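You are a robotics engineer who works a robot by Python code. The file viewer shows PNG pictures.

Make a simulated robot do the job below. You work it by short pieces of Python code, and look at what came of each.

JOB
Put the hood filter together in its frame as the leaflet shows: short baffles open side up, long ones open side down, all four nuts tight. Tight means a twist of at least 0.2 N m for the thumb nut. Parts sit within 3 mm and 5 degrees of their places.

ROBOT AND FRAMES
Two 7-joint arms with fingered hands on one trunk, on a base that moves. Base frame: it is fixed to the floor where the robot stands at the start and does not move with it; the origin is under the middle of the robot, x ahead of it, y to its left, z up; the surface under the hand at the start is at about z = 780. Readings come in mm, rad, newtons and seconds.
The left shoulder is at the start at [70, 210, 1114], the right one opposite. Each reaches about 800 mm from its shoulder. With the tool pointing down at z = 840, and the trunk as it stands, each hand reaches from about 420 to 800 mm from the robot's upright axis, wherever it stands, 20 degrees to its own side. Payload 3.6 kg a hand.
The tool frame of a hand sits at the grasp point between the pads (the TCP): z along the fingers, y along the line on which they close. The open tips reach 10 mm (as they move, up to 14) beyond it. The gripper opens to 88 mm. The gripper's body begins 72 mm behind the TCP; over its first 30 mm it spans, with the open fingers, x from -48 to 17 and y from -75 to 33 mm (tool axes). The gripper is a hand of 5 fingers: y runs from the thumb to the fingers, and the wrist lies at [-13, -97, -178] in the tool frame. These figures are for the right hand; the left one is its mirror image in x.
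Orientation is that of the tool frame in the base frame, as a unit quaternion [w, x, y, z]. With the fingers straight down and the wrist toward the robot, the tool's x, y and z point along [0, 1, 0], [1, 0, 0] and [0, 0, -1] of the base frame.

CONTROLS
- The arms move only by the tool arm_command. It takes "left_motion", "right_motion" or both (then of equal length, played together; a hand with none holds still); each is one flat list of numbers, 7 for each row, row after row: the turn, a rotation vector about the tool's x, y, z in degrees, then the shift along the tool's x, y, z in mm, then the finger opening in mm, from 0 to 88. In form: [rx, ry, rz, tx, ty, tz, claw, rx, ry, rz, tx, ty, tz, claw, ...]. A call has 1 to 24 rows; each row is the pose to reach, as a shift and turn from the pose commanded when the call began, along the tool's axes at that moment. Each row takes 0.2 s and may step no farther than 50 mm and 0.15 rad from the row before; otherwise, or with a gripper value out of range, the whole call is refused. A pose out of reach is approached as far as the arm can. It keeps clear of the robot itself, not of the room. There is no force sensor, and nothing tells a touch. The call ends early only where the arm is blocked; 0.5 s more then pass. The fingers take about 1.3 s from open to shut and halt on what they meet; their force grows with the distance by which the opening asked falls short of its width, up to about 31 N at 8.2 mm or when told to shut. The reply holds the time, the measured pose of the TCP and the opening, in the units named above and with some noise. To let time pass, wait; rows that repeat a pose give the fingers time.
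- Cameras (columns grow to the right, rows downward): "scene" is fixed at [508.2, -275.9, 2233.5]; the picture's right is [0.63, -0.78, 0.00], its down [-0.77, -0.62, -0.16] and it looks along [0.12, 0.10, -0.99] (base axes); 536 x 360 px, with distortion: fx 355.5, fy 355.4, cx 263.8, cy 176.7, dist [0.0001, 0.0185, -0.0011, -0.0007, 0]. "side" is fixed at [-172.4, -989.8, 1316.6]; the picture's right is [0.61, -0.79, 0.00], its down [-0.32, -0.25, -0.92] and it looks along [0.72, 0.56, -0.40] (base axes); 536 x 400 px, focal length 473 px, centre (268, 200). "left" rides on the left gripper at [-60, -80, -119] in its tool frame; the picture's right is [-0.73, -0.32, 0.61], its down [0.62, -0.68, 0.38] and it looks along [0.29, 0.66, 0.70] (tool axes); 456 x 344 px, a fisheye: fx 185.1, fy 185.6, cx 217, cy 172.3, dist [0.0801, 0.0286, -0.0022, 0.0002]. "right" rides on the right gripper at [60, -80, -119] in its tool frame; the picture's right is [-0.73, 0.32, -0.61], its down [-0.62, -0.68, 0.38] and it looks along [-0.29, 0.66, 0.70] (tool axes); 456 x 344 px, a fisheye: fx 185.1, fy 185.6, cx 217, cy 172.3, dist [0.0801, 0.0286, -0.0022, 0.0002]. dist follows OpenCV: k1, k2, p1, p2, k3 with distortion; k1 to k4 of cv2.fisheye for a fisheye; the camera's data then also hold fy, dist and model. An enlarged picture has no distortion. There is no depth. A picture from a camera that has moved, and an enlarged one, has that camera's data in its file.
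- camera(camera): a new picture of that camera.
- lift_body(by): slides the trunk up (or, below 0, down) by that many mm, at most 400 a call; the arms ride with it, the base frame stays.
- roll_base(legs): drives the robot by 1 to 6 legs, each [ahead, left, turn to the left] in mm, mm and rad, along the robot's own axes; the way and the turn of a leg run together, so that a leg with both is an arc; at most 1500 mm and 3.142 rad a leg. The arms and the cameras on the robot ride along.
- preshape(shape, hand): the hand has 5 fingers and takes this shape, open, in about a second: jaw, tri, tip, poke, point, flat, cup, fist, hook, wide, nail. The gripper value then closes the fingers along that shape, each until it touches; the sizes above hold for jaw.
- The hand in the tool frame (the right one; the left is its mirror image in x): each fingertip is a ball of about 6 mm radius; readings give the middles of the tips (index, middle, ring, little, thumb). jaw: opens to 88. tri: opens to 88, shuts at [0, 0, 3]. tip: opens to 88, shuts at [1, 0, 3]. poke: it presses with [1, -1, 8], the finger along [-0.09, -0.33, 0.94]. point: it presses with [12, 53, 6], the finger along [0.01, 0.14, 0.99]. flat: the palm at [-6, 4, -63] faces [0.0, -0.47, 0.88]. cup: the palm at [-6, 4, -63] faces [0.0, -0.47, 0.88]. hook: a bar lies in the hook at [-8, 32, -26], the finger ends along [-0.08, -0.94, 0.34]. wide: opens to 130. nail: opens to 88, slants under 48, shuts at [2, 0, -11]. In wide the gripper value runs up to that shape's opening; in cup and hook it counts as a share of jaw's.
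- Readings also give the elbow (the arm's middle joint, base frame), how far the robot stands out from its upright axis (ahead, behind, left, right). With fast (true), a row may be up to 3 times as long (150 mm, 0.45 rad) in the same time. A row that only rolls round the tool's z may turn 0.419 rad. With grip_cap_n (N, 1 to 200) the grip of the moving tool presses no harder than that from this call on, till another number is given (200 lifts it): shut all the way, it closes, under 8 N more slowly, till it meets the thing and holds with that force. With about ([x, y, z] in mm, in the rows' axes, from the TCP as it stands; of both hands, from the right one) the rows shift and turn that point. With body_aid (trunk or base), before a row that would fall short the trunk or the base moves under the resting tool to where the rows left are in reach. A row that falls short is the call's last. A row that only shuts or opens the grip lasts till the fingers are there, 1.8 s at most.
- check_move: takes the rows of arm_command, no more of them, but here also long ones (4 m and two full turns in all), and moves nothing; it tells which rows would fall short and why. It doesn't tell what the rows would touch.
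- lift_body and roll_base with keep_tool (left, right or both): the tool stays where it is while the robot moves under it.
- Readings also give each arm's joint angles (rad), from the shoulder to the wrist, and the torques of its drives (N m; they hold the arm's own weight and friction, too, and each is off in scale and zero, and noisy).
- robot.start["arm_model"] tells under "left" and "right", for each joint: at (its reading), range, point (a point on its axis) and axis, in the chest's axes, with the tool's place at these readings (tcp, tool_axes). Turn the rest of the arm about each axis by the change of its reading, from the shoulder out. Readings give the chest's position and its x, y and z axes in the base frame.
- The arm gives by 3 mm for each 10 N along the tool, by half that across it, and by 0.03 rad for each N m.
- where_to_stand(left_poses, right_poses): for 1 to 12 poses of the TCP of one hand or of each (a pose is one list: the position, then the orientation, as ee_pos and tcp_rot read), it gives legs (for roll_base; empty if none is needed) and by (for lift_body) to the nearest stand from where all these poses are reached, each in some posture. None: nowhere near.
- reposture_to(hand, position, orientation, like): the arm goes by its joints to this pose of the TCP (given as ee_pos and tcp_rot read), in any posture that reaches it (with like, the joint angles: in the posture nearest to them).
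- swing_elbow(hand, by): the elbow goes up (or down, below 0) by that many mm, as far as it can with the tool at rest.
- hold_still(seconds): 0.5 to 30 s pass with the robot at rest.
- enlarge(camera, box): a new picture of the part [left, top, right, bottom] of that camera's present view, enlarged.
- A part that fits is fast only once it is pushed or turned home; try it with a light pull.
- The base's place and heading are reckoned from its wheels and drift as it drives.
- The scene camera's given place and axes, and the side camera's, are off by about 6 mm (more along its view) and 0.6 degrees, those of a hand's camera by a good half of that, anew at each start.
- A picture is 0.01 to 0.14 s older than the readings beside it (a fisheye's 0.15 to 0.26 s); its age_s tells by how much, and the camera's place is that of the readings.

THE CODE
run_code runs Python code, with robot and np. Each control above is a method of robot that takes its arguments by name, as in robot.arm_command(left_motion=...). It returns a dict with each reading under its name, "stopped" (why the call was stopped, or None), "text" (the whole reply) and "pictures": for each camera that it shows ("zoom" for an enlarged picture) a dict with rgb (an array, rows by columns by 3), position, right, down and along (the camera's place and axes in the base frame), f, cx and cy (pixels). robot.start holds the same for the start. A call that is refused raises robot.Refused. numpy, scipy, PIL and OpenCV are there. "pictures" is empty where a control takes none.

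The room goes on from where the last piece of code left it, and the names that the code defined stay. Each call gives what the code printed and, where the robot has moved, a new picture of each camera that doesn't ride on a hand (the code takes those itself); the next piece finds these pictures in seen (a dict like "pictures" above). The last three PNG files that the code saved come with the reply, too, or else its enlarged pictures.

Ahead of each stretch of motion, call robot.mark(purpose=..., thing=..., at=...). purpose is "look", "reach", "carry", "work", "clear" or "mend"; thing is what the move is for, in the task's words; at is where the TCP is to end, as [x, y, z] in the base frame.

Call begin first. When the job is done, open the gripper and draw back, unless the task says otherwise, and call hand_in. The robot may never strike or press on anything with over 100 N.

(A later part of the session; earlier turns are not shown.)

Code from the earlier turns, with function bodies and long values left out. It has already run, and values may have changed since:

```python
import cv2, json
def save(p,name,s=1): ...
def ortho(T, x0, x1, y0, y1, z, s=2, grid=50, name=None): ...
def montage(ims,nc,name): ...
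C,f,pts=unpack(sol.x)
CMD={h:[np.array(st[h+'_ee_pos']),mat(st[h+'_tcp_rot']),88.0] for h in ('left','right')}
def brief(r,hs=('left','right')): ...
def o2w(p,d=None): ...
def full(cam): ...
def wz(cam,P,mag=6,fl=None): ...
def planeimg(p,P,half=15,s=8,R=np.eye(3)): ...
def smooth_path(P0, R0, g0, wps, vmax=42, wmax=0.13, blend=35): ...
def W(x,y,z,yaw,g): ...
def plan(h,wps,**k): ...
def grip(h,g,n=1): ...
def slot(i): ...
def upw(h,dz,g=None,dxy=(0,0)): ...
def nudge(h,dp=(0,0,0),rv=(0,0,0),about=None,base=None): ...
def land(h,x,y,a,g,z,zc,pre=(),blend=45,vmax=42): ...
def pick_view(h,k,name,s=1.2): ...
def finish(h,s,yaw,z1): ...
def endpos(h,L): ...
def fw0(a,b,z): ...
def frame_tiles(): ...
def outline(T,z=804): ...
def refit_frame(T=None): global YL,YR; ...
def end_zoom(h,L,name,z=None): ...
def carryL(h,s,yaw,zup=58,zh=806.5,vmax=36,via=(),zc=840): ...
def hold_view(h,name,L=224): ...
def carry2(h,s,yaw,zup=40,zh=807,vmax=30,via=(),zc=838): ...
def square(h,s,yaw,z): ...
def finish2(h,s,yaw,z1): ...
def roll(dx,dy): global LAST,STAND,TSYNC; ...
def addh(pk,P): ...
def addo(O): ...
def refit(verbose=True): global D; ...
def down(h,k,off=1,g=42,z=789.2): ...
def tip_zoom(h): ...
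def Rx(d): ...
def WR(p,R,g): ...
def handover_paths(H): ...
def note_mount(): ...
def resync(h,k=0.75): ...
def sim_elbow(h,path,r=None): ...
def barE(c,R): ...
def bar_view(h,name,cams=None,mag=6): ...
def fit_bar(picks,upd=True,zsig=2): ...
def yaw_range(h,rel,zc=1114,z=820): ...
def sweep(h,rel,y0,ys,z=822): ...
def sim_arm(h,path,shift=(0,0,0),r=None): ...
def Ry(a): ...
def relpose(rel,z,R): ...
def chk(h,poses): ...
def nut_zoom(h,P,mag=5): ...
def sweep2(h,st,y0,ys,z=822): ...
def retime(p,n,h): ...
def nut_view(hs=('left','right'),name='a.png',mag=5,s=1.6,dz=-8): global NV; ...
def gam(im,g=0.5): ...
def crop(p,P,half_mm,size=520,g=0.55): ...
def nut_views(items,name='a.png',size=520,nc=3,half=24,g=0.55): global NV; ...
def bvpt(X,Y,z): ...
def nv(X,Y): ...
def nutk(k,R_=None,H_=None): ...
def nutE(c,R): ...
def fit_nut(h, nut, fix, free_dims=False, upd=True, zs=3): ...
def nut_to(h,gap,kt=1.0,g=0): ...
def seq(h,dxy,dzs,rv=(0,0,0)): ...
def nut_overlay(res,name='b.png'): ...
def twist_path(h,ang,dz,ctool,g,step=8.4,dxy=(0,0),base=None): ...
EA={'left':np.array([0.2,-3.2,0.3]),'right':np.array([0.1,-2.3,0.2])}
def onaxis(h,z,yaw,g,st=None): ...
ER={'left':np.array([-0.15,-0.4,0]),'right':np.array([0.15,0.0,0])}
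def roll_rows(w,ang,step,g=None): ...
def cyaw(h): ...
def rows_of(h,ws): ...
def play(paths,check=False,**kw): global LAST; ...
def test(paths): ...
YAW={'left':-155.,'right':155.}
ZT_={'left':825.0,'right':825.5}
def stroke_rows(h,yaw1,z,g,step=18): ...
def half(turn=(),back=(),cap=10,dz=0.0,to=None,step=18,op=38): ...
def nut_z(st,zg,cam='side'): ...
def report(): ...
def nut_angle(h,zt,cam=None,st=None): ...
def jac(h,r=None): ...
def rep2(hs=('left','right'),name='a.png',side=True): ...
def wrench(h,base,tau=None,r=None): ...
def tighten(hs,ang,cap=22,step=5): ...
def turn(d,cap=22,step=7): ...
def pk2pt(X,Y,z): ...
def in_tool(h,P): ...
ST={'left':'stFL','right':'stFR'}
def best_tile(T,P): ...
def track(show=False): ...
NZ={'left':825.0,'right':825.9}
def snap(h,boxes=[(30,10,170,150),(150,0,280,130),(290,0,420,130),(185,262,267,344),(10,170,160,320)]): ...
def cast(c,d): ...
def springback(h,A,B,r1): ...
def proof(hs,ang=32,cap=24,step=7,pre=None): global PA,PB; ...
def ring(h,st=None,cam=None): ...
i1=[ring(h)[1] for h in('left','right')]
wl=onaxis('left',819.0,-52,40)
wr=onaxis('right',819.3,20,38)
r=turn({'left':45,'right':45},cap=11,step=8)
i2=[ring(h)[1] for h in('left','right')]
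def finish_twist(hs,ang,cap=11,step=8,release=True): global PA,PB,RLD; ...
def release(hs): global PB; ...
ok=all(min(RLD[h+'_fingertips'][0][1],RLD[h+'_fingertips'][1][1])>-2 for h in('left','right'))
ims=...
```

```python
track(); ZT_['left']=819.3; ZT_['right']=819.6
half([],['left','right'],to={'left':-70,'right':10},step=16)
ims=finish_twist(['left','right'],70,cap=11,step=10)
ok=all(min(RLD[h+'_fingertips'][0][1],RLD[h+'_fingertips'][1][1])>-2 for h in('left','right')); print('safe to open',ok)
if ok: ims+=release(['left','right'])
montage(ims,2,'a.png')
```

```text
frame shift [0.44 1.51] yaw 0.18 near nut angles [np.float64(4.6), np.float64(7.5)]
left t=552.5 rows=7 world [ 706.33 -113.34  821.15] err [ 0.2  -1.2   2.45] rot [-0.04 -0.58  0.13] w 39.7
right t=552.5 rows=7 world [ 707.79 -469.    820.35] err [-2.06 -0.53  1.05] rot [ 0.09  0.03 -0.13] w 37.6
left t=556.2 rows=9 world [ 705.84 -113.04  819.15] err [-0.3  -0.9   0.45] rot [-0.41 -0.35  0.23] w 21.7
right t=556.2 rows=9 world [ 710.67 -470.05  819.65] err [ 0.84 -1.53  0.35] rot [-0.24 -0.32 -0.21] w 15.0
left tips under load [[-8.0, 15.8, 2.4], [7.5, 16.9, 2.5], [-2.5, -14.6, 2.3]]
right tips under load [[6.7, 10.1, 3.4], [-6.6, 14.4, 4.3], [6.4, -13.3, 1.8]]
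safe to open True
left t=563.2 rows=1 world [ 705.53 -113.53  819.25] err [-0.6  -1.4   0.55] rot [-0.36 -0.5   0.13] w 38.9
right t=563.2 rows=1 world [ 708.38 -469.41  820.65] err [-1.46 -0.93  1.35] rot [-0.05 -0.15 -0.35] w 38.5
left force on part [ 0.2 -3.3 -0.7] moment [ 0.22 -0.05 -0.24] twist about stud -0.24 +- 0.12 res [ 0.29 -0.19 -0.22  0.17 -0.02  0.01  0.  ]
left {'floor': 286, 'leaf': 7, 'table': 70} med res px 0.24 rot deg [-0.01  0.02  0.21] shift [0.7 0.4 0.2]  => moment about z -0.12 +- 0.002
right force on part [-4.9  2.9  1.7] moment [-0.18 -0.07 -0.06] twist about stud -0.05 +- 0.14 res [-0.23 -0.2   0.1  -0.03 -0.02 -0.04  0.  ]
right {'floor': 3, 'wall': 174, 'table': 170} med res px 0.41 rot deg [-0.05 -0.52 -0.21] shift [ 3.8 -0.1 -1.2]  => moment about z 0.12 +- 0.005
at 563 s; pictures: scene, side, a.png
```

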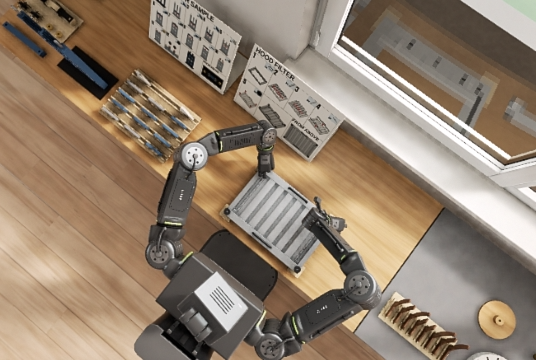

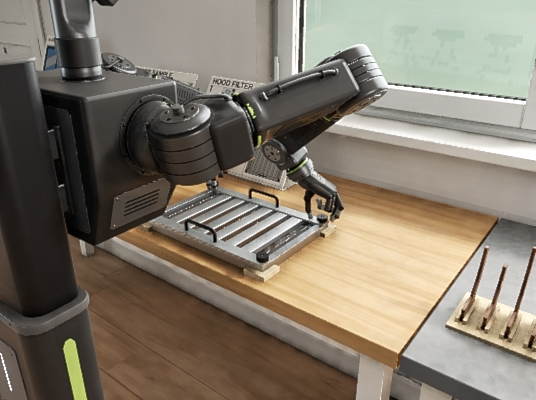

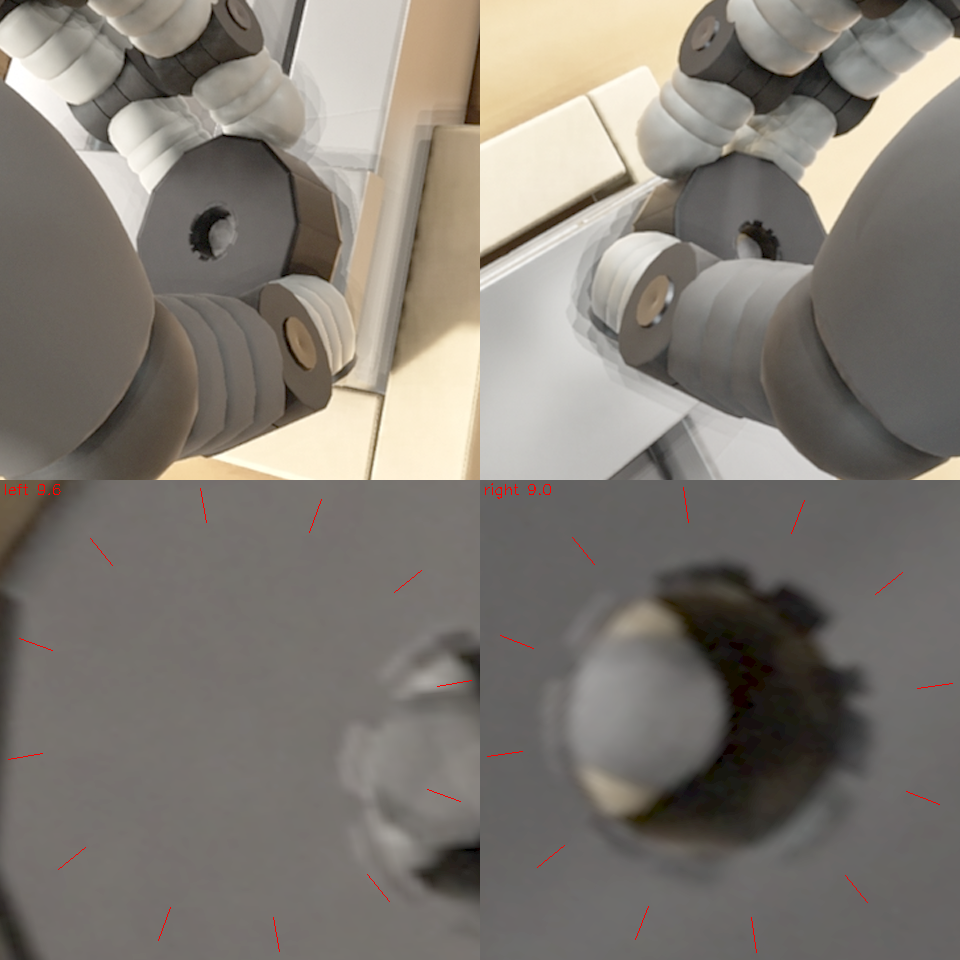

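```python
track()
P=np.r_[pts['stFL'][:2],822.2]; p=wz('left',P,6); im,X,Y=planeimg(p,P,18,s=20); im=gam(np.clip(im,0,255).astype(np.uint8),.5); save(im,'a.png')
def sweep3(h,st,ys,z=819.5):
    P=pts[st]; ws=[upw(h,45)]; y0=cyaw(h)
    for k in(1,2,3): ws.append(W(*(o2w(CMD[h][0])[:2]*(1-k/3)+P[:2]*k/3),868,y0+(ys[0]-y0)*k/3,38))
    ws+=[W(P[0],P[1],z,y,38) for y in ys]
    return robot.check_move(**{h+'_motion':rows_of(h,ws)})['text'].split('\n')[0][:260]
for y0 in(185,170,150): print(y0,sweep3('right','stNR',list(range(y0,60,-10))))
```

```text
frame shift [0.92 1.42] yaw -0.26 near nut angles [np.float64(3.6), np.float64(7.7)]
185 right hand would fall short: row 16, 17 (row 16: joint 4 at its end (1 is at the shoulder); short by 1.0 mm and 0.087 rad; the last pose is in reach with the trunk moved by 50.0 mm; with body_aid the robot looks for a place from which the rows are in reach)
170 right hand would fall short: row 15 (row 15: joint 4 at its end (1 is at the shoulder); short by 1.0 mm and 0.175 rad; the last pose is in reach with the trunk moved by 50.0 mm; with body_aid the robot looks for a place from which the rows are in reach)
150 right hand would fall short: row 13 (row 13: joint 4 at its end (1 is at the shoulder); short by 1.0 mm and 0.175 rad; the last pose is in reach with the trunk moved by 50.0 mm; with body_aid the robot looks for a place from which the rows are in reach)
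at 563 s; pictures: scene, side, a.png
```

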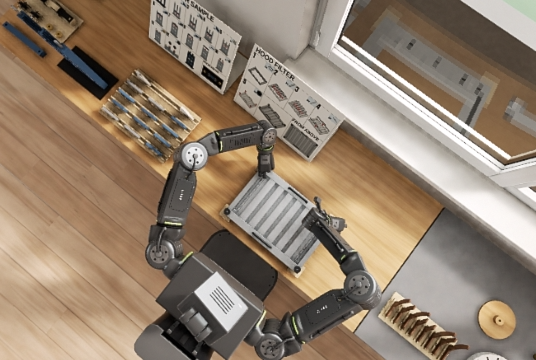

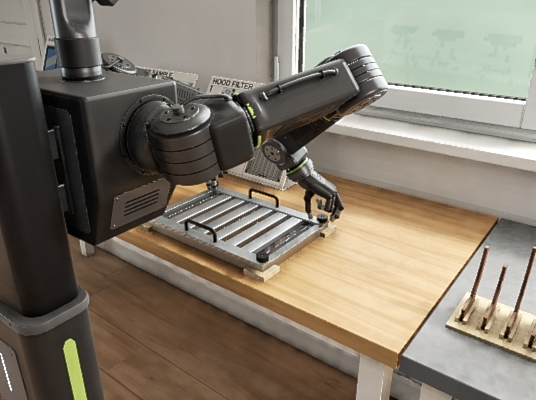

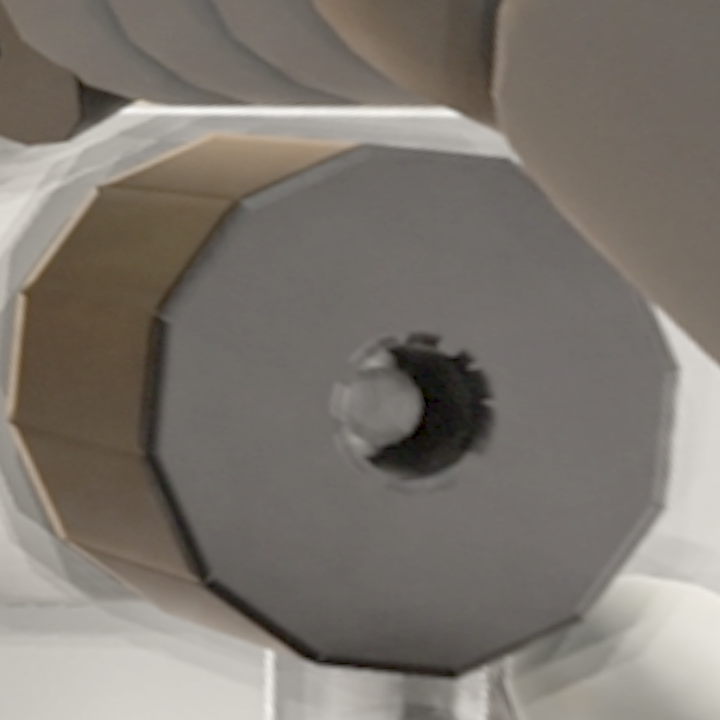

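```python
ST['right']='stNR'; P=pts['stNR']; EA['right']=np.array([-0.8,-1.3,0.6]); ER['right']=np.array([0.1,0.1,0])
pr=plan('right',[upw('right',40),W(640,-474,866,10,38),W(560,-474,866,80,38),W(490,-472,858,145,38),onaxis('right',842,157,40),onaxis('right',819.6,157,40)],blend=24,wmax=0.145)
pl=plan('left',[upw('left',42),W(670,-40,900,-115,38),W(620,40,925,-90,38)],blend=30,wmax=0.12,vmax=30)
print(len(pl),len(pr),test({'left':pl,'right':pr}))
for (e,w,ok,q) in sim_arm('right',pr)[::4]: print(np.round(e),np.round(w),ok,np.round(q,1))
print([np.round(o2w(w[0])) for w in pr[-8:]])
```

```text
11 30 ['every row is in reach']
[ 561. -600. 1186.] [ 657. -383. 1015.] True [ 1.9  0.4 -2.3  1.9  1.3 -1.4  2.5]
[ 530. -645. 1214.] [ 601. -422. 1039.] True [ 2.1  0.6 -2.4  2.1  1.  -1.3  2.2]
[ 485. -700. 1218.] [ 561. -479. 1042.] True [ 2.2  0.8 -2.5  2.3  0.7 -1.   1.9]
[ 428. -757. 1182.] [ 548. -529. 1043.] True [ 2.2  1.1 -2.6  2.4  0.8 -0.6  1.1]
[ 399. -776. 1164.] [ 556. -560. 1043.] True [ 2.2  1.2 -2.6  2.3  1.6 -0.5 -0.2]
[ 408. -773. 1156.] [ 575. -562. 1041.] True [ 2.1  1.2 -2.4  2.3  2.1 -0.7 -1. ]
[ 440. -755. 1160.] [ 587. -533. 1037.] True [ 2.   1.1 -2.4  2.2  2.2 -1.  -1.5]
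[ 485. -723. 1158.] [ 582. -489. 1011.] True [ 1.9  0.9 -2.3  2.2  2.2 -1.1 -1.8]
[array([ 525., -473.,  862.]), array([ 516., -473.,  861.]), array([ 508., -473.,  860.]), array([ 499., -472.,  859.]), array([ 490., -472.,  857.]), array([ 484., -470.,  847.]), array([ 480., -470.,  833.]), array([ 480., -470.,  819.])]
at 563 s; pictures: scene, side
```

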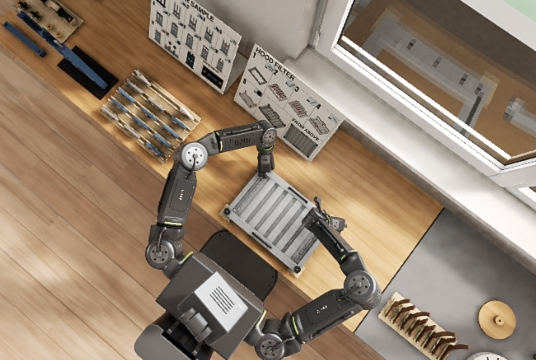

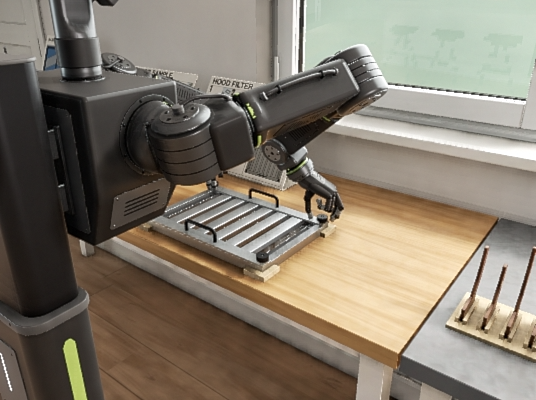

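```python
pr=pr[:-2]+[onaxis('right',z,157,40) for z in(838,830,823.5,819.6)]
robot.mark(purpose='reach',thing='thumb nut on the near right stud (left hand draws clear)',at=[480,-472,820])
r=play({'left':pl,'right':pr}); YAW['right']=157; ZT_['right']=819.6; NZ['right']=822.3; brief(r)
print(in_tool('right',np.r_[pts['stNR'][:2],822.3]))
a,im=ring('right'); Pn=np.r_[pts['stNR'][:2],820]
montage([crop(wz('right',Pn,5),Pn,32,480)[0],im,crop(wz('side',Pn,6),Pn,40,480)[0]],3,'a.png')
```

```text
left t=570.8 rows=32 world [618.03  36.77 925.15] err [-1.92 -3.25  0.15] rot [-0.11 -0.69 -0.04] w 38.9
right t=570.8 rows=32 world [ 477.95 -469.72  820.55] err [-2.04 -0.09  1.55] rot [ 0.01  0.04 -0.18] w 39.5
t 570.8 stopped None base [201.6, -290.8, 0.031] chest [205.7, -288.9, 1109.8]
  left [618.3, 44.2, 924.5] ypr [-89.2   -0.12   0.69] w 38.9 q [2.082, 1.342, -2.187, 1.78, 2.292, -1.223, -1.351] elb [346.1, 219.2, 1139.9]
  right [485.7, -464.3, 819.9] ypr [157.67   0.1    0.06] w 39.5 q [1.677, 1.007, -2.107, 2.217, 2.03, -1.21, -1.74] elb [470.0, -738.5, 1116.8]
tcp by camera data [ 1.09  2.83 -1.71] tcp by last reading [-1.22  1.23 -1.75]
[-5.6  -5.35 -1.71]
at 571 s; pictures: scene, side, a.png
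```

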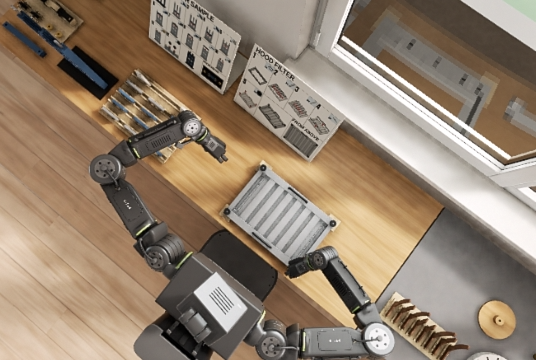

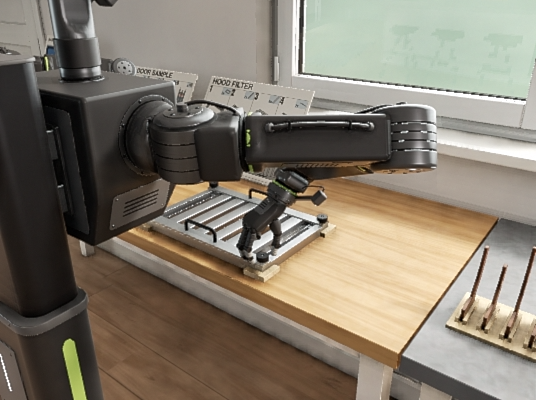

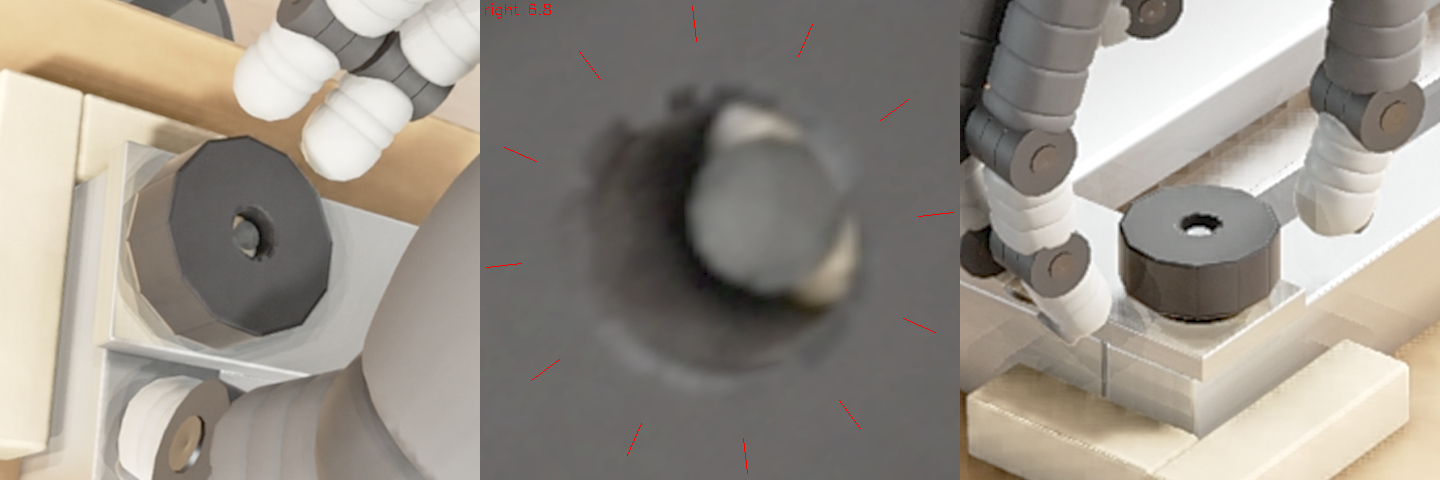

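```python
off=NA_OFF-np.array([1.09,2.83,0]); print('nut - tcp (world)',off)
d=np.clip(off,-3,3)*0.7; w=nudge('right',(d[0],d[1],-1.2))
P={'right':[w,w,(w[0],w[1],0)]+roll_rows((w[0],w[1],0),-40,9)}; YAW['right']-=40
robot.mark(purpose='work',thing='thumb nut on the near right stud (tighten)',at=[480,-472,819])
r=play(P,grip_cap_n=11); print([r['right_fingertips'][i] for i in(0,1,4)],r['right_joint torques'])
ims=finish_twist(['right'],30,cap=11,step=8)
ok=min(RLD['right_fingertips'][0][1],RLD['right_fingertips'][1][1])>-2; print('safe to open',ok)
if ok: ims+=release(['right'])
montage([im]+ims,3,'a.png')
```

```text
nut - tcp (world) [-1.74 -2.2   0.  ]
right t=573.9 rows=9 world [ 477.31 -472.61  818.45] err [-1.42 -1.44  0.65] rot [-0.12  0.04 -0.19] w 16.9
[[8.6, 14.0, 2.9], [-7.9, 13.4, 2.9], [-5.8, -15.2, 1.8]] [6.71, -0.34, 3.65, 2.57, 0.68, -0.34, 0.31]
right t=575.5 rows=5 world [ 478.33 -471.22  817.35] err [-0.42 -0.04 -0.45] rot [-0.02 -0.01 -0.14] w 16.7
right tips under load [[7.4, 13.9, 3.3], [-7.9, 13.4, 2.9], [-2.8, -16.0, 1.4]]
safe to open True
right t=580.0 rows=1 world [ 475.54 -470.88  819.55] err [-3.22  0.26  1.75] rot [-0.01  0.1  -0.48] w 38.4
right force on part [-7.  -0.7 -0.1] moment [ 0.13 -0.26 -0.4 ] twist about stud -0.4 +- 0.15 res [-0.21  0.59 -0.05  0.21 -0.04  0.03 -0.  ]
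right {'floor': 338, 'wall': 135, 'table': 110, 'leaf': 13} med res px 0.18 rot deg [ 0.11 -0.11  0.14] shift [ 1.2 -0.2  0.3]  => moment about z -0.08 +- 0.002
at 585 s; pictures: scene, side, a.png
```

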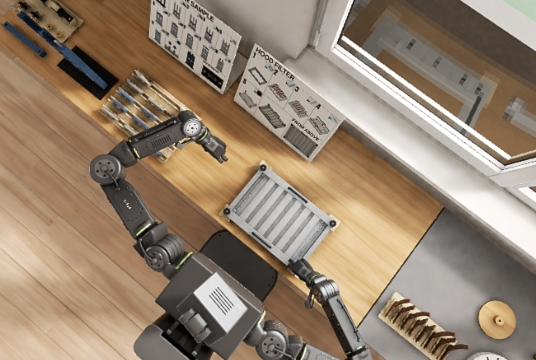

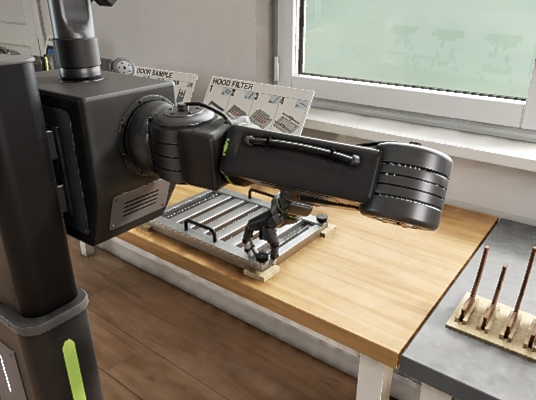

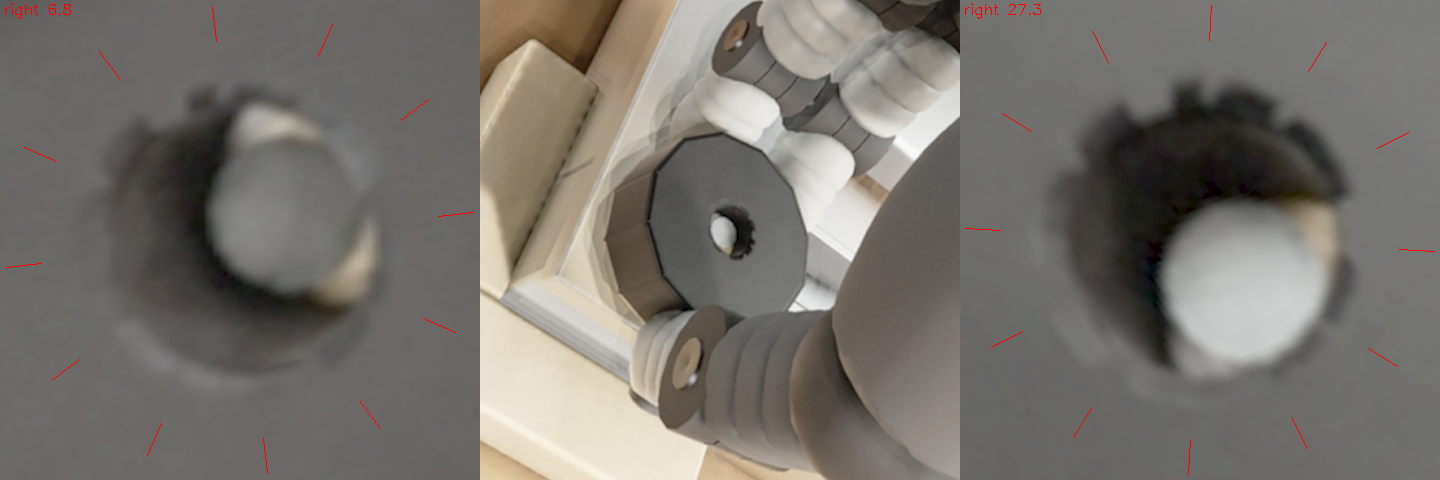

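```python
pr=plan('right',[upw('right',26),W(520,-520,872,87,38),W(620,-630,925,70,38)],blend=20,vmax=30)
t=test({'right':pr}); print(len(pr),t,[np.round(o2w(w[0])) for w in pr[:4]])
if t==['every row is in reach']:
    robot.mark(purpose='clear',thing='hood filter',at=[620,-630,925])
    r=play({'right':pr}); brief(r)
```

```text
11 ['every row is in reach'] [array([ 479., -471.,  830.]), array([ 485., -479.,  848.]), array([ 501., -497.,  859.]), array([ 517., -516.,  870.])]
right t=591.6 rows=11 world [ 616.91 -630.08  926.25] err [-3.09 -0.13  1.25] rot [ 0.3   0.41 -0.3 ] w 38.2
t 591.6 stopped None base [201.6, -290.8, 0.031] chest [204.5, -289.7, 1109.8]
  left [618.2, 43.7, 924.7] ypr [-89.2   -0.12   0.69] w 39.2 q [2.08, 1.34, -2.187, 1.78, 2.292, -1.223, -1.351] elb [345.5, 219.1, 1143.8]
  right [627.0, -622.6, 925.6] ypr [70.55 -0.15  0.49] w 38.2 q [1.819, 1.546, -1.843, 1.902, 2.091, -1.14, -0.965] elb [325.0, -802.0, 1111.1]
at 592 s; pictures: scene, side
```

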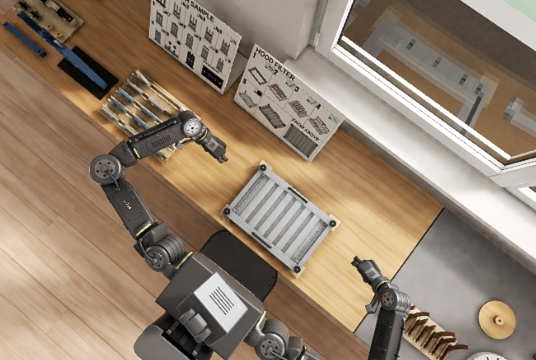

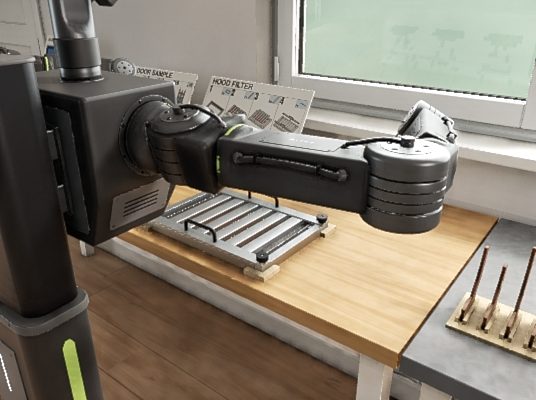

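```python
track(); T=frame_tiles()
im=ortho(T,445,745,-510,-75,803,s=3,grid=1000,name='a.png')
c=(pts['stNL']+pts['stFR'])/2; print('centre',c)
ims=[]
for cam,k in(('side','stNL'),('side','stNR'),('side','stFR'),('left','stFL'),('left','stNL'),('right','stFR'),('right','stNR'),('right','stFL')):
    Pn=np.r_[pts[k][:2],812]
    try: i_=crop(wz(cam,Pn,6),Pn,34,390)[0].copy()
    except Exception as e: i_=np.zeros((390,390,3),np.uint8)
    cv2.putText(i_,cam+' '+k,(3,14),0,.5,(255,0,0),1); ims.append(i_)
montage(ims,4,'b.png')
a=wz('right',[593,-292,800],2); b=wz('left',[593,-292,800],2); montage([cv2.resize(x['rgb'],(780,780),interpolation=cv2.INTER_CUBIC) for x in(b,a)],2,'c.png')
for st in('stFL','stFR','stNL','stNR'): print(st,nut_angle(st,822.3,cam='scene',st=st)[0],NA_OFF)
```

```text
frame shift [0.91 2.04] yaw -0.23 near nut angles [np.float64(5.7), np.float64(29.3)]
centre [ 593.46 -292.44  821.  ]
stFL 14.5 [ 0.07 -0.39  0.  ]
stFR 11.4 [ 0.33 -0.54  0.  ]
stNL 5.7 [ 0.02 -0.24  0.  ]
stNR 29.4 [0.01 0.27 0.  ]
at 592 s; pictures: a.png, b.png, c.png
```

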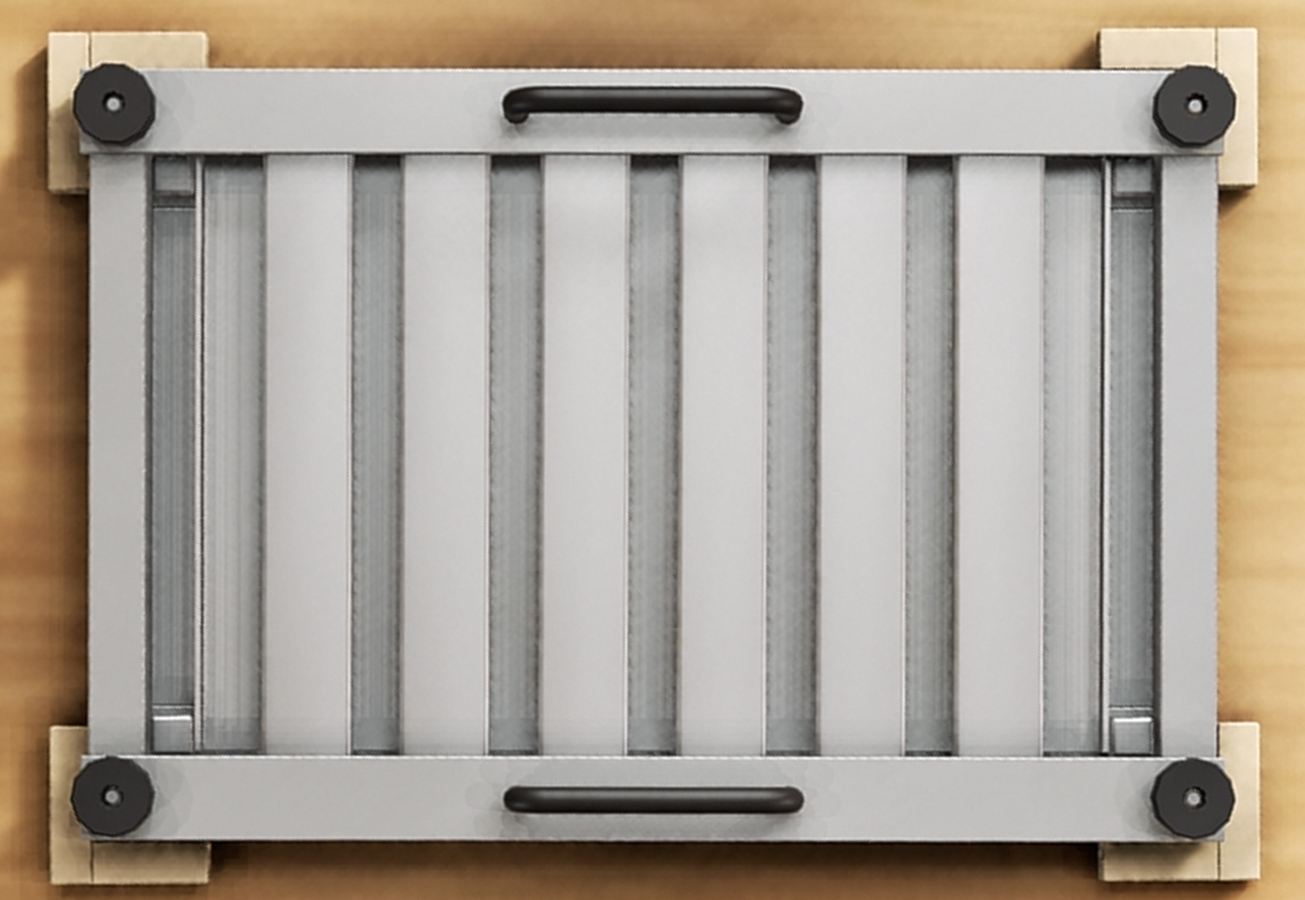

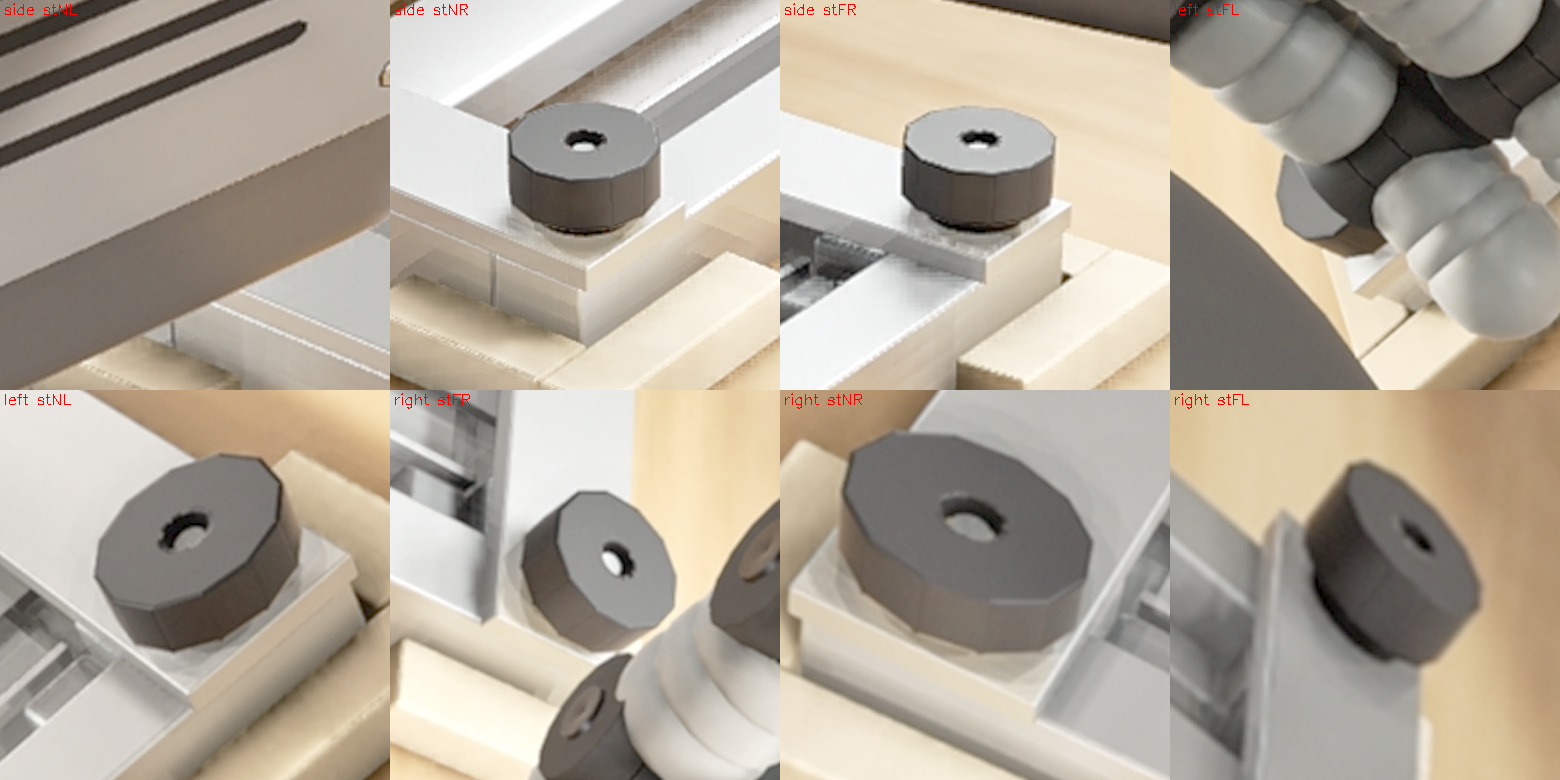

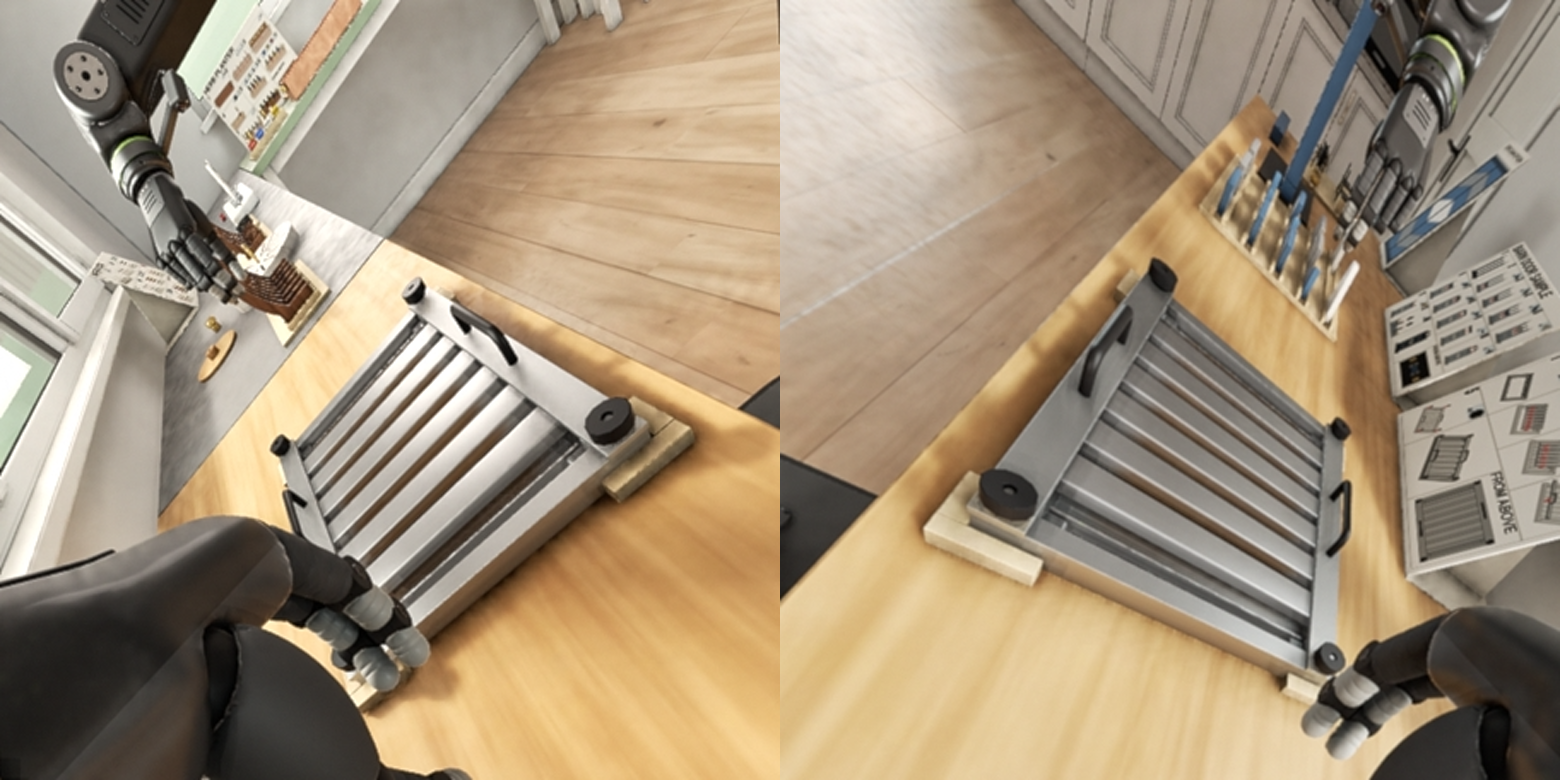

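```python
s0_=robot.start['pictures']['scene']['rgb']; s1_=full('scene')['rgb']
d=np.abs(cv2.GaussianBlur(s0_,(0,0),1).astype(int)-cv2.GaussianBlur(s1_,(0,0),1).astype(int)).max(-1)
dd=np.repeat(np.clip(d*4,0,255).astype(np.uint8)[...,None],3,-1)
montage([cv2.resize(x,None,fx=1.4,fy=1.4) for x in(s0_,s1_,dd,full('side')['rgb'][:360])],2,'a.png')
```

```text
at 592 s; pictures: a.png
```

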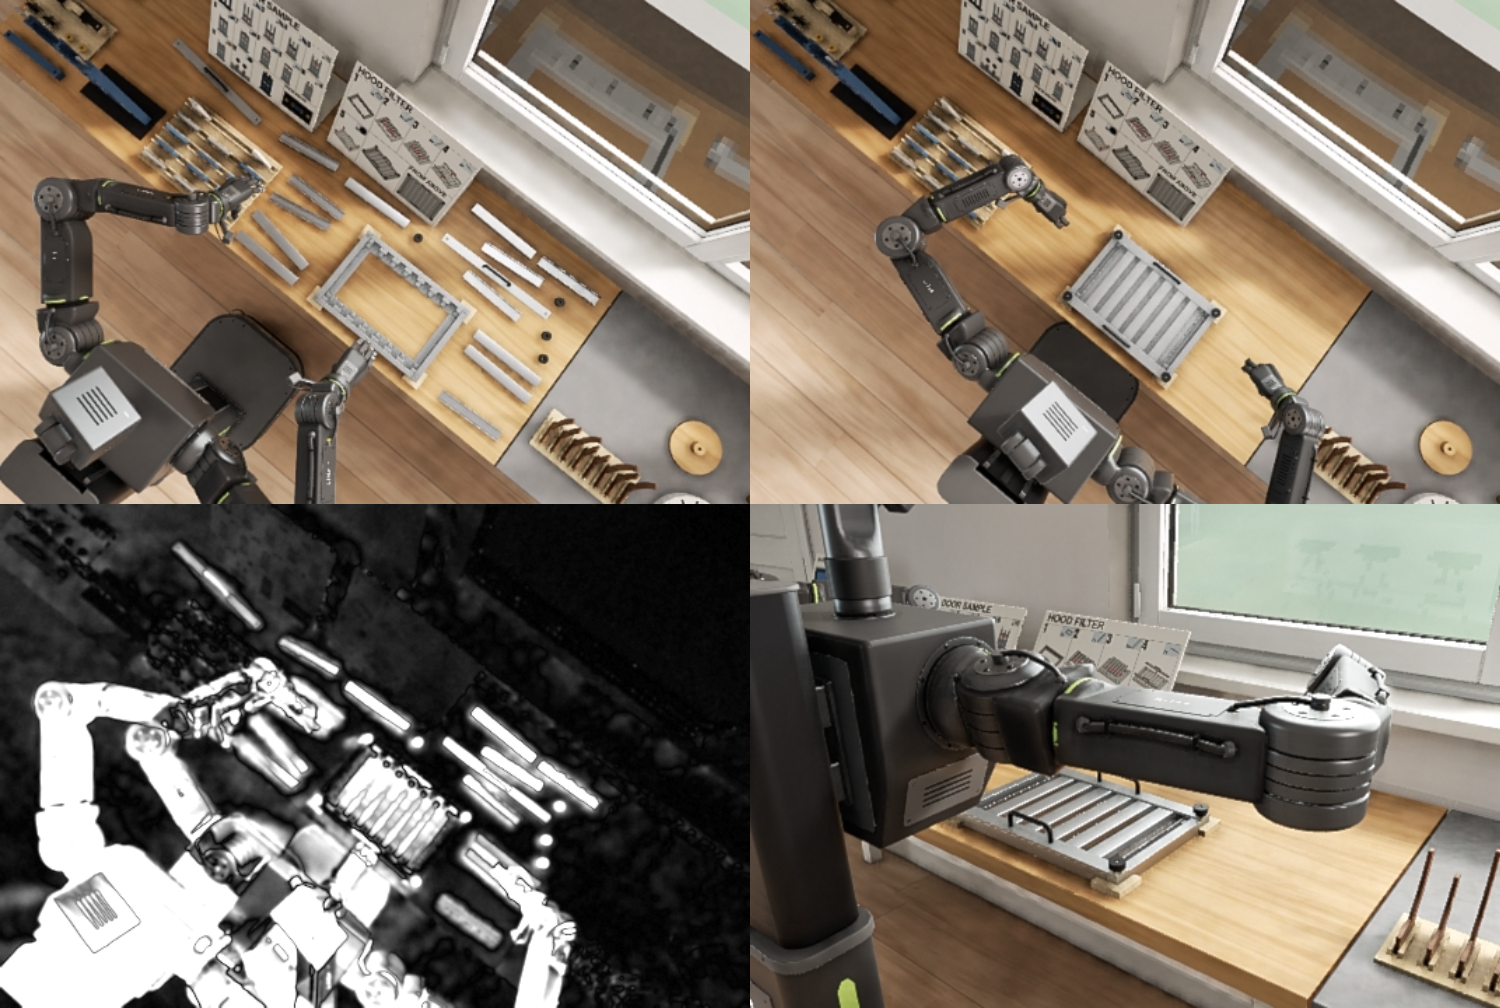

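Request:
hand_in()

```text
Handed in.
```

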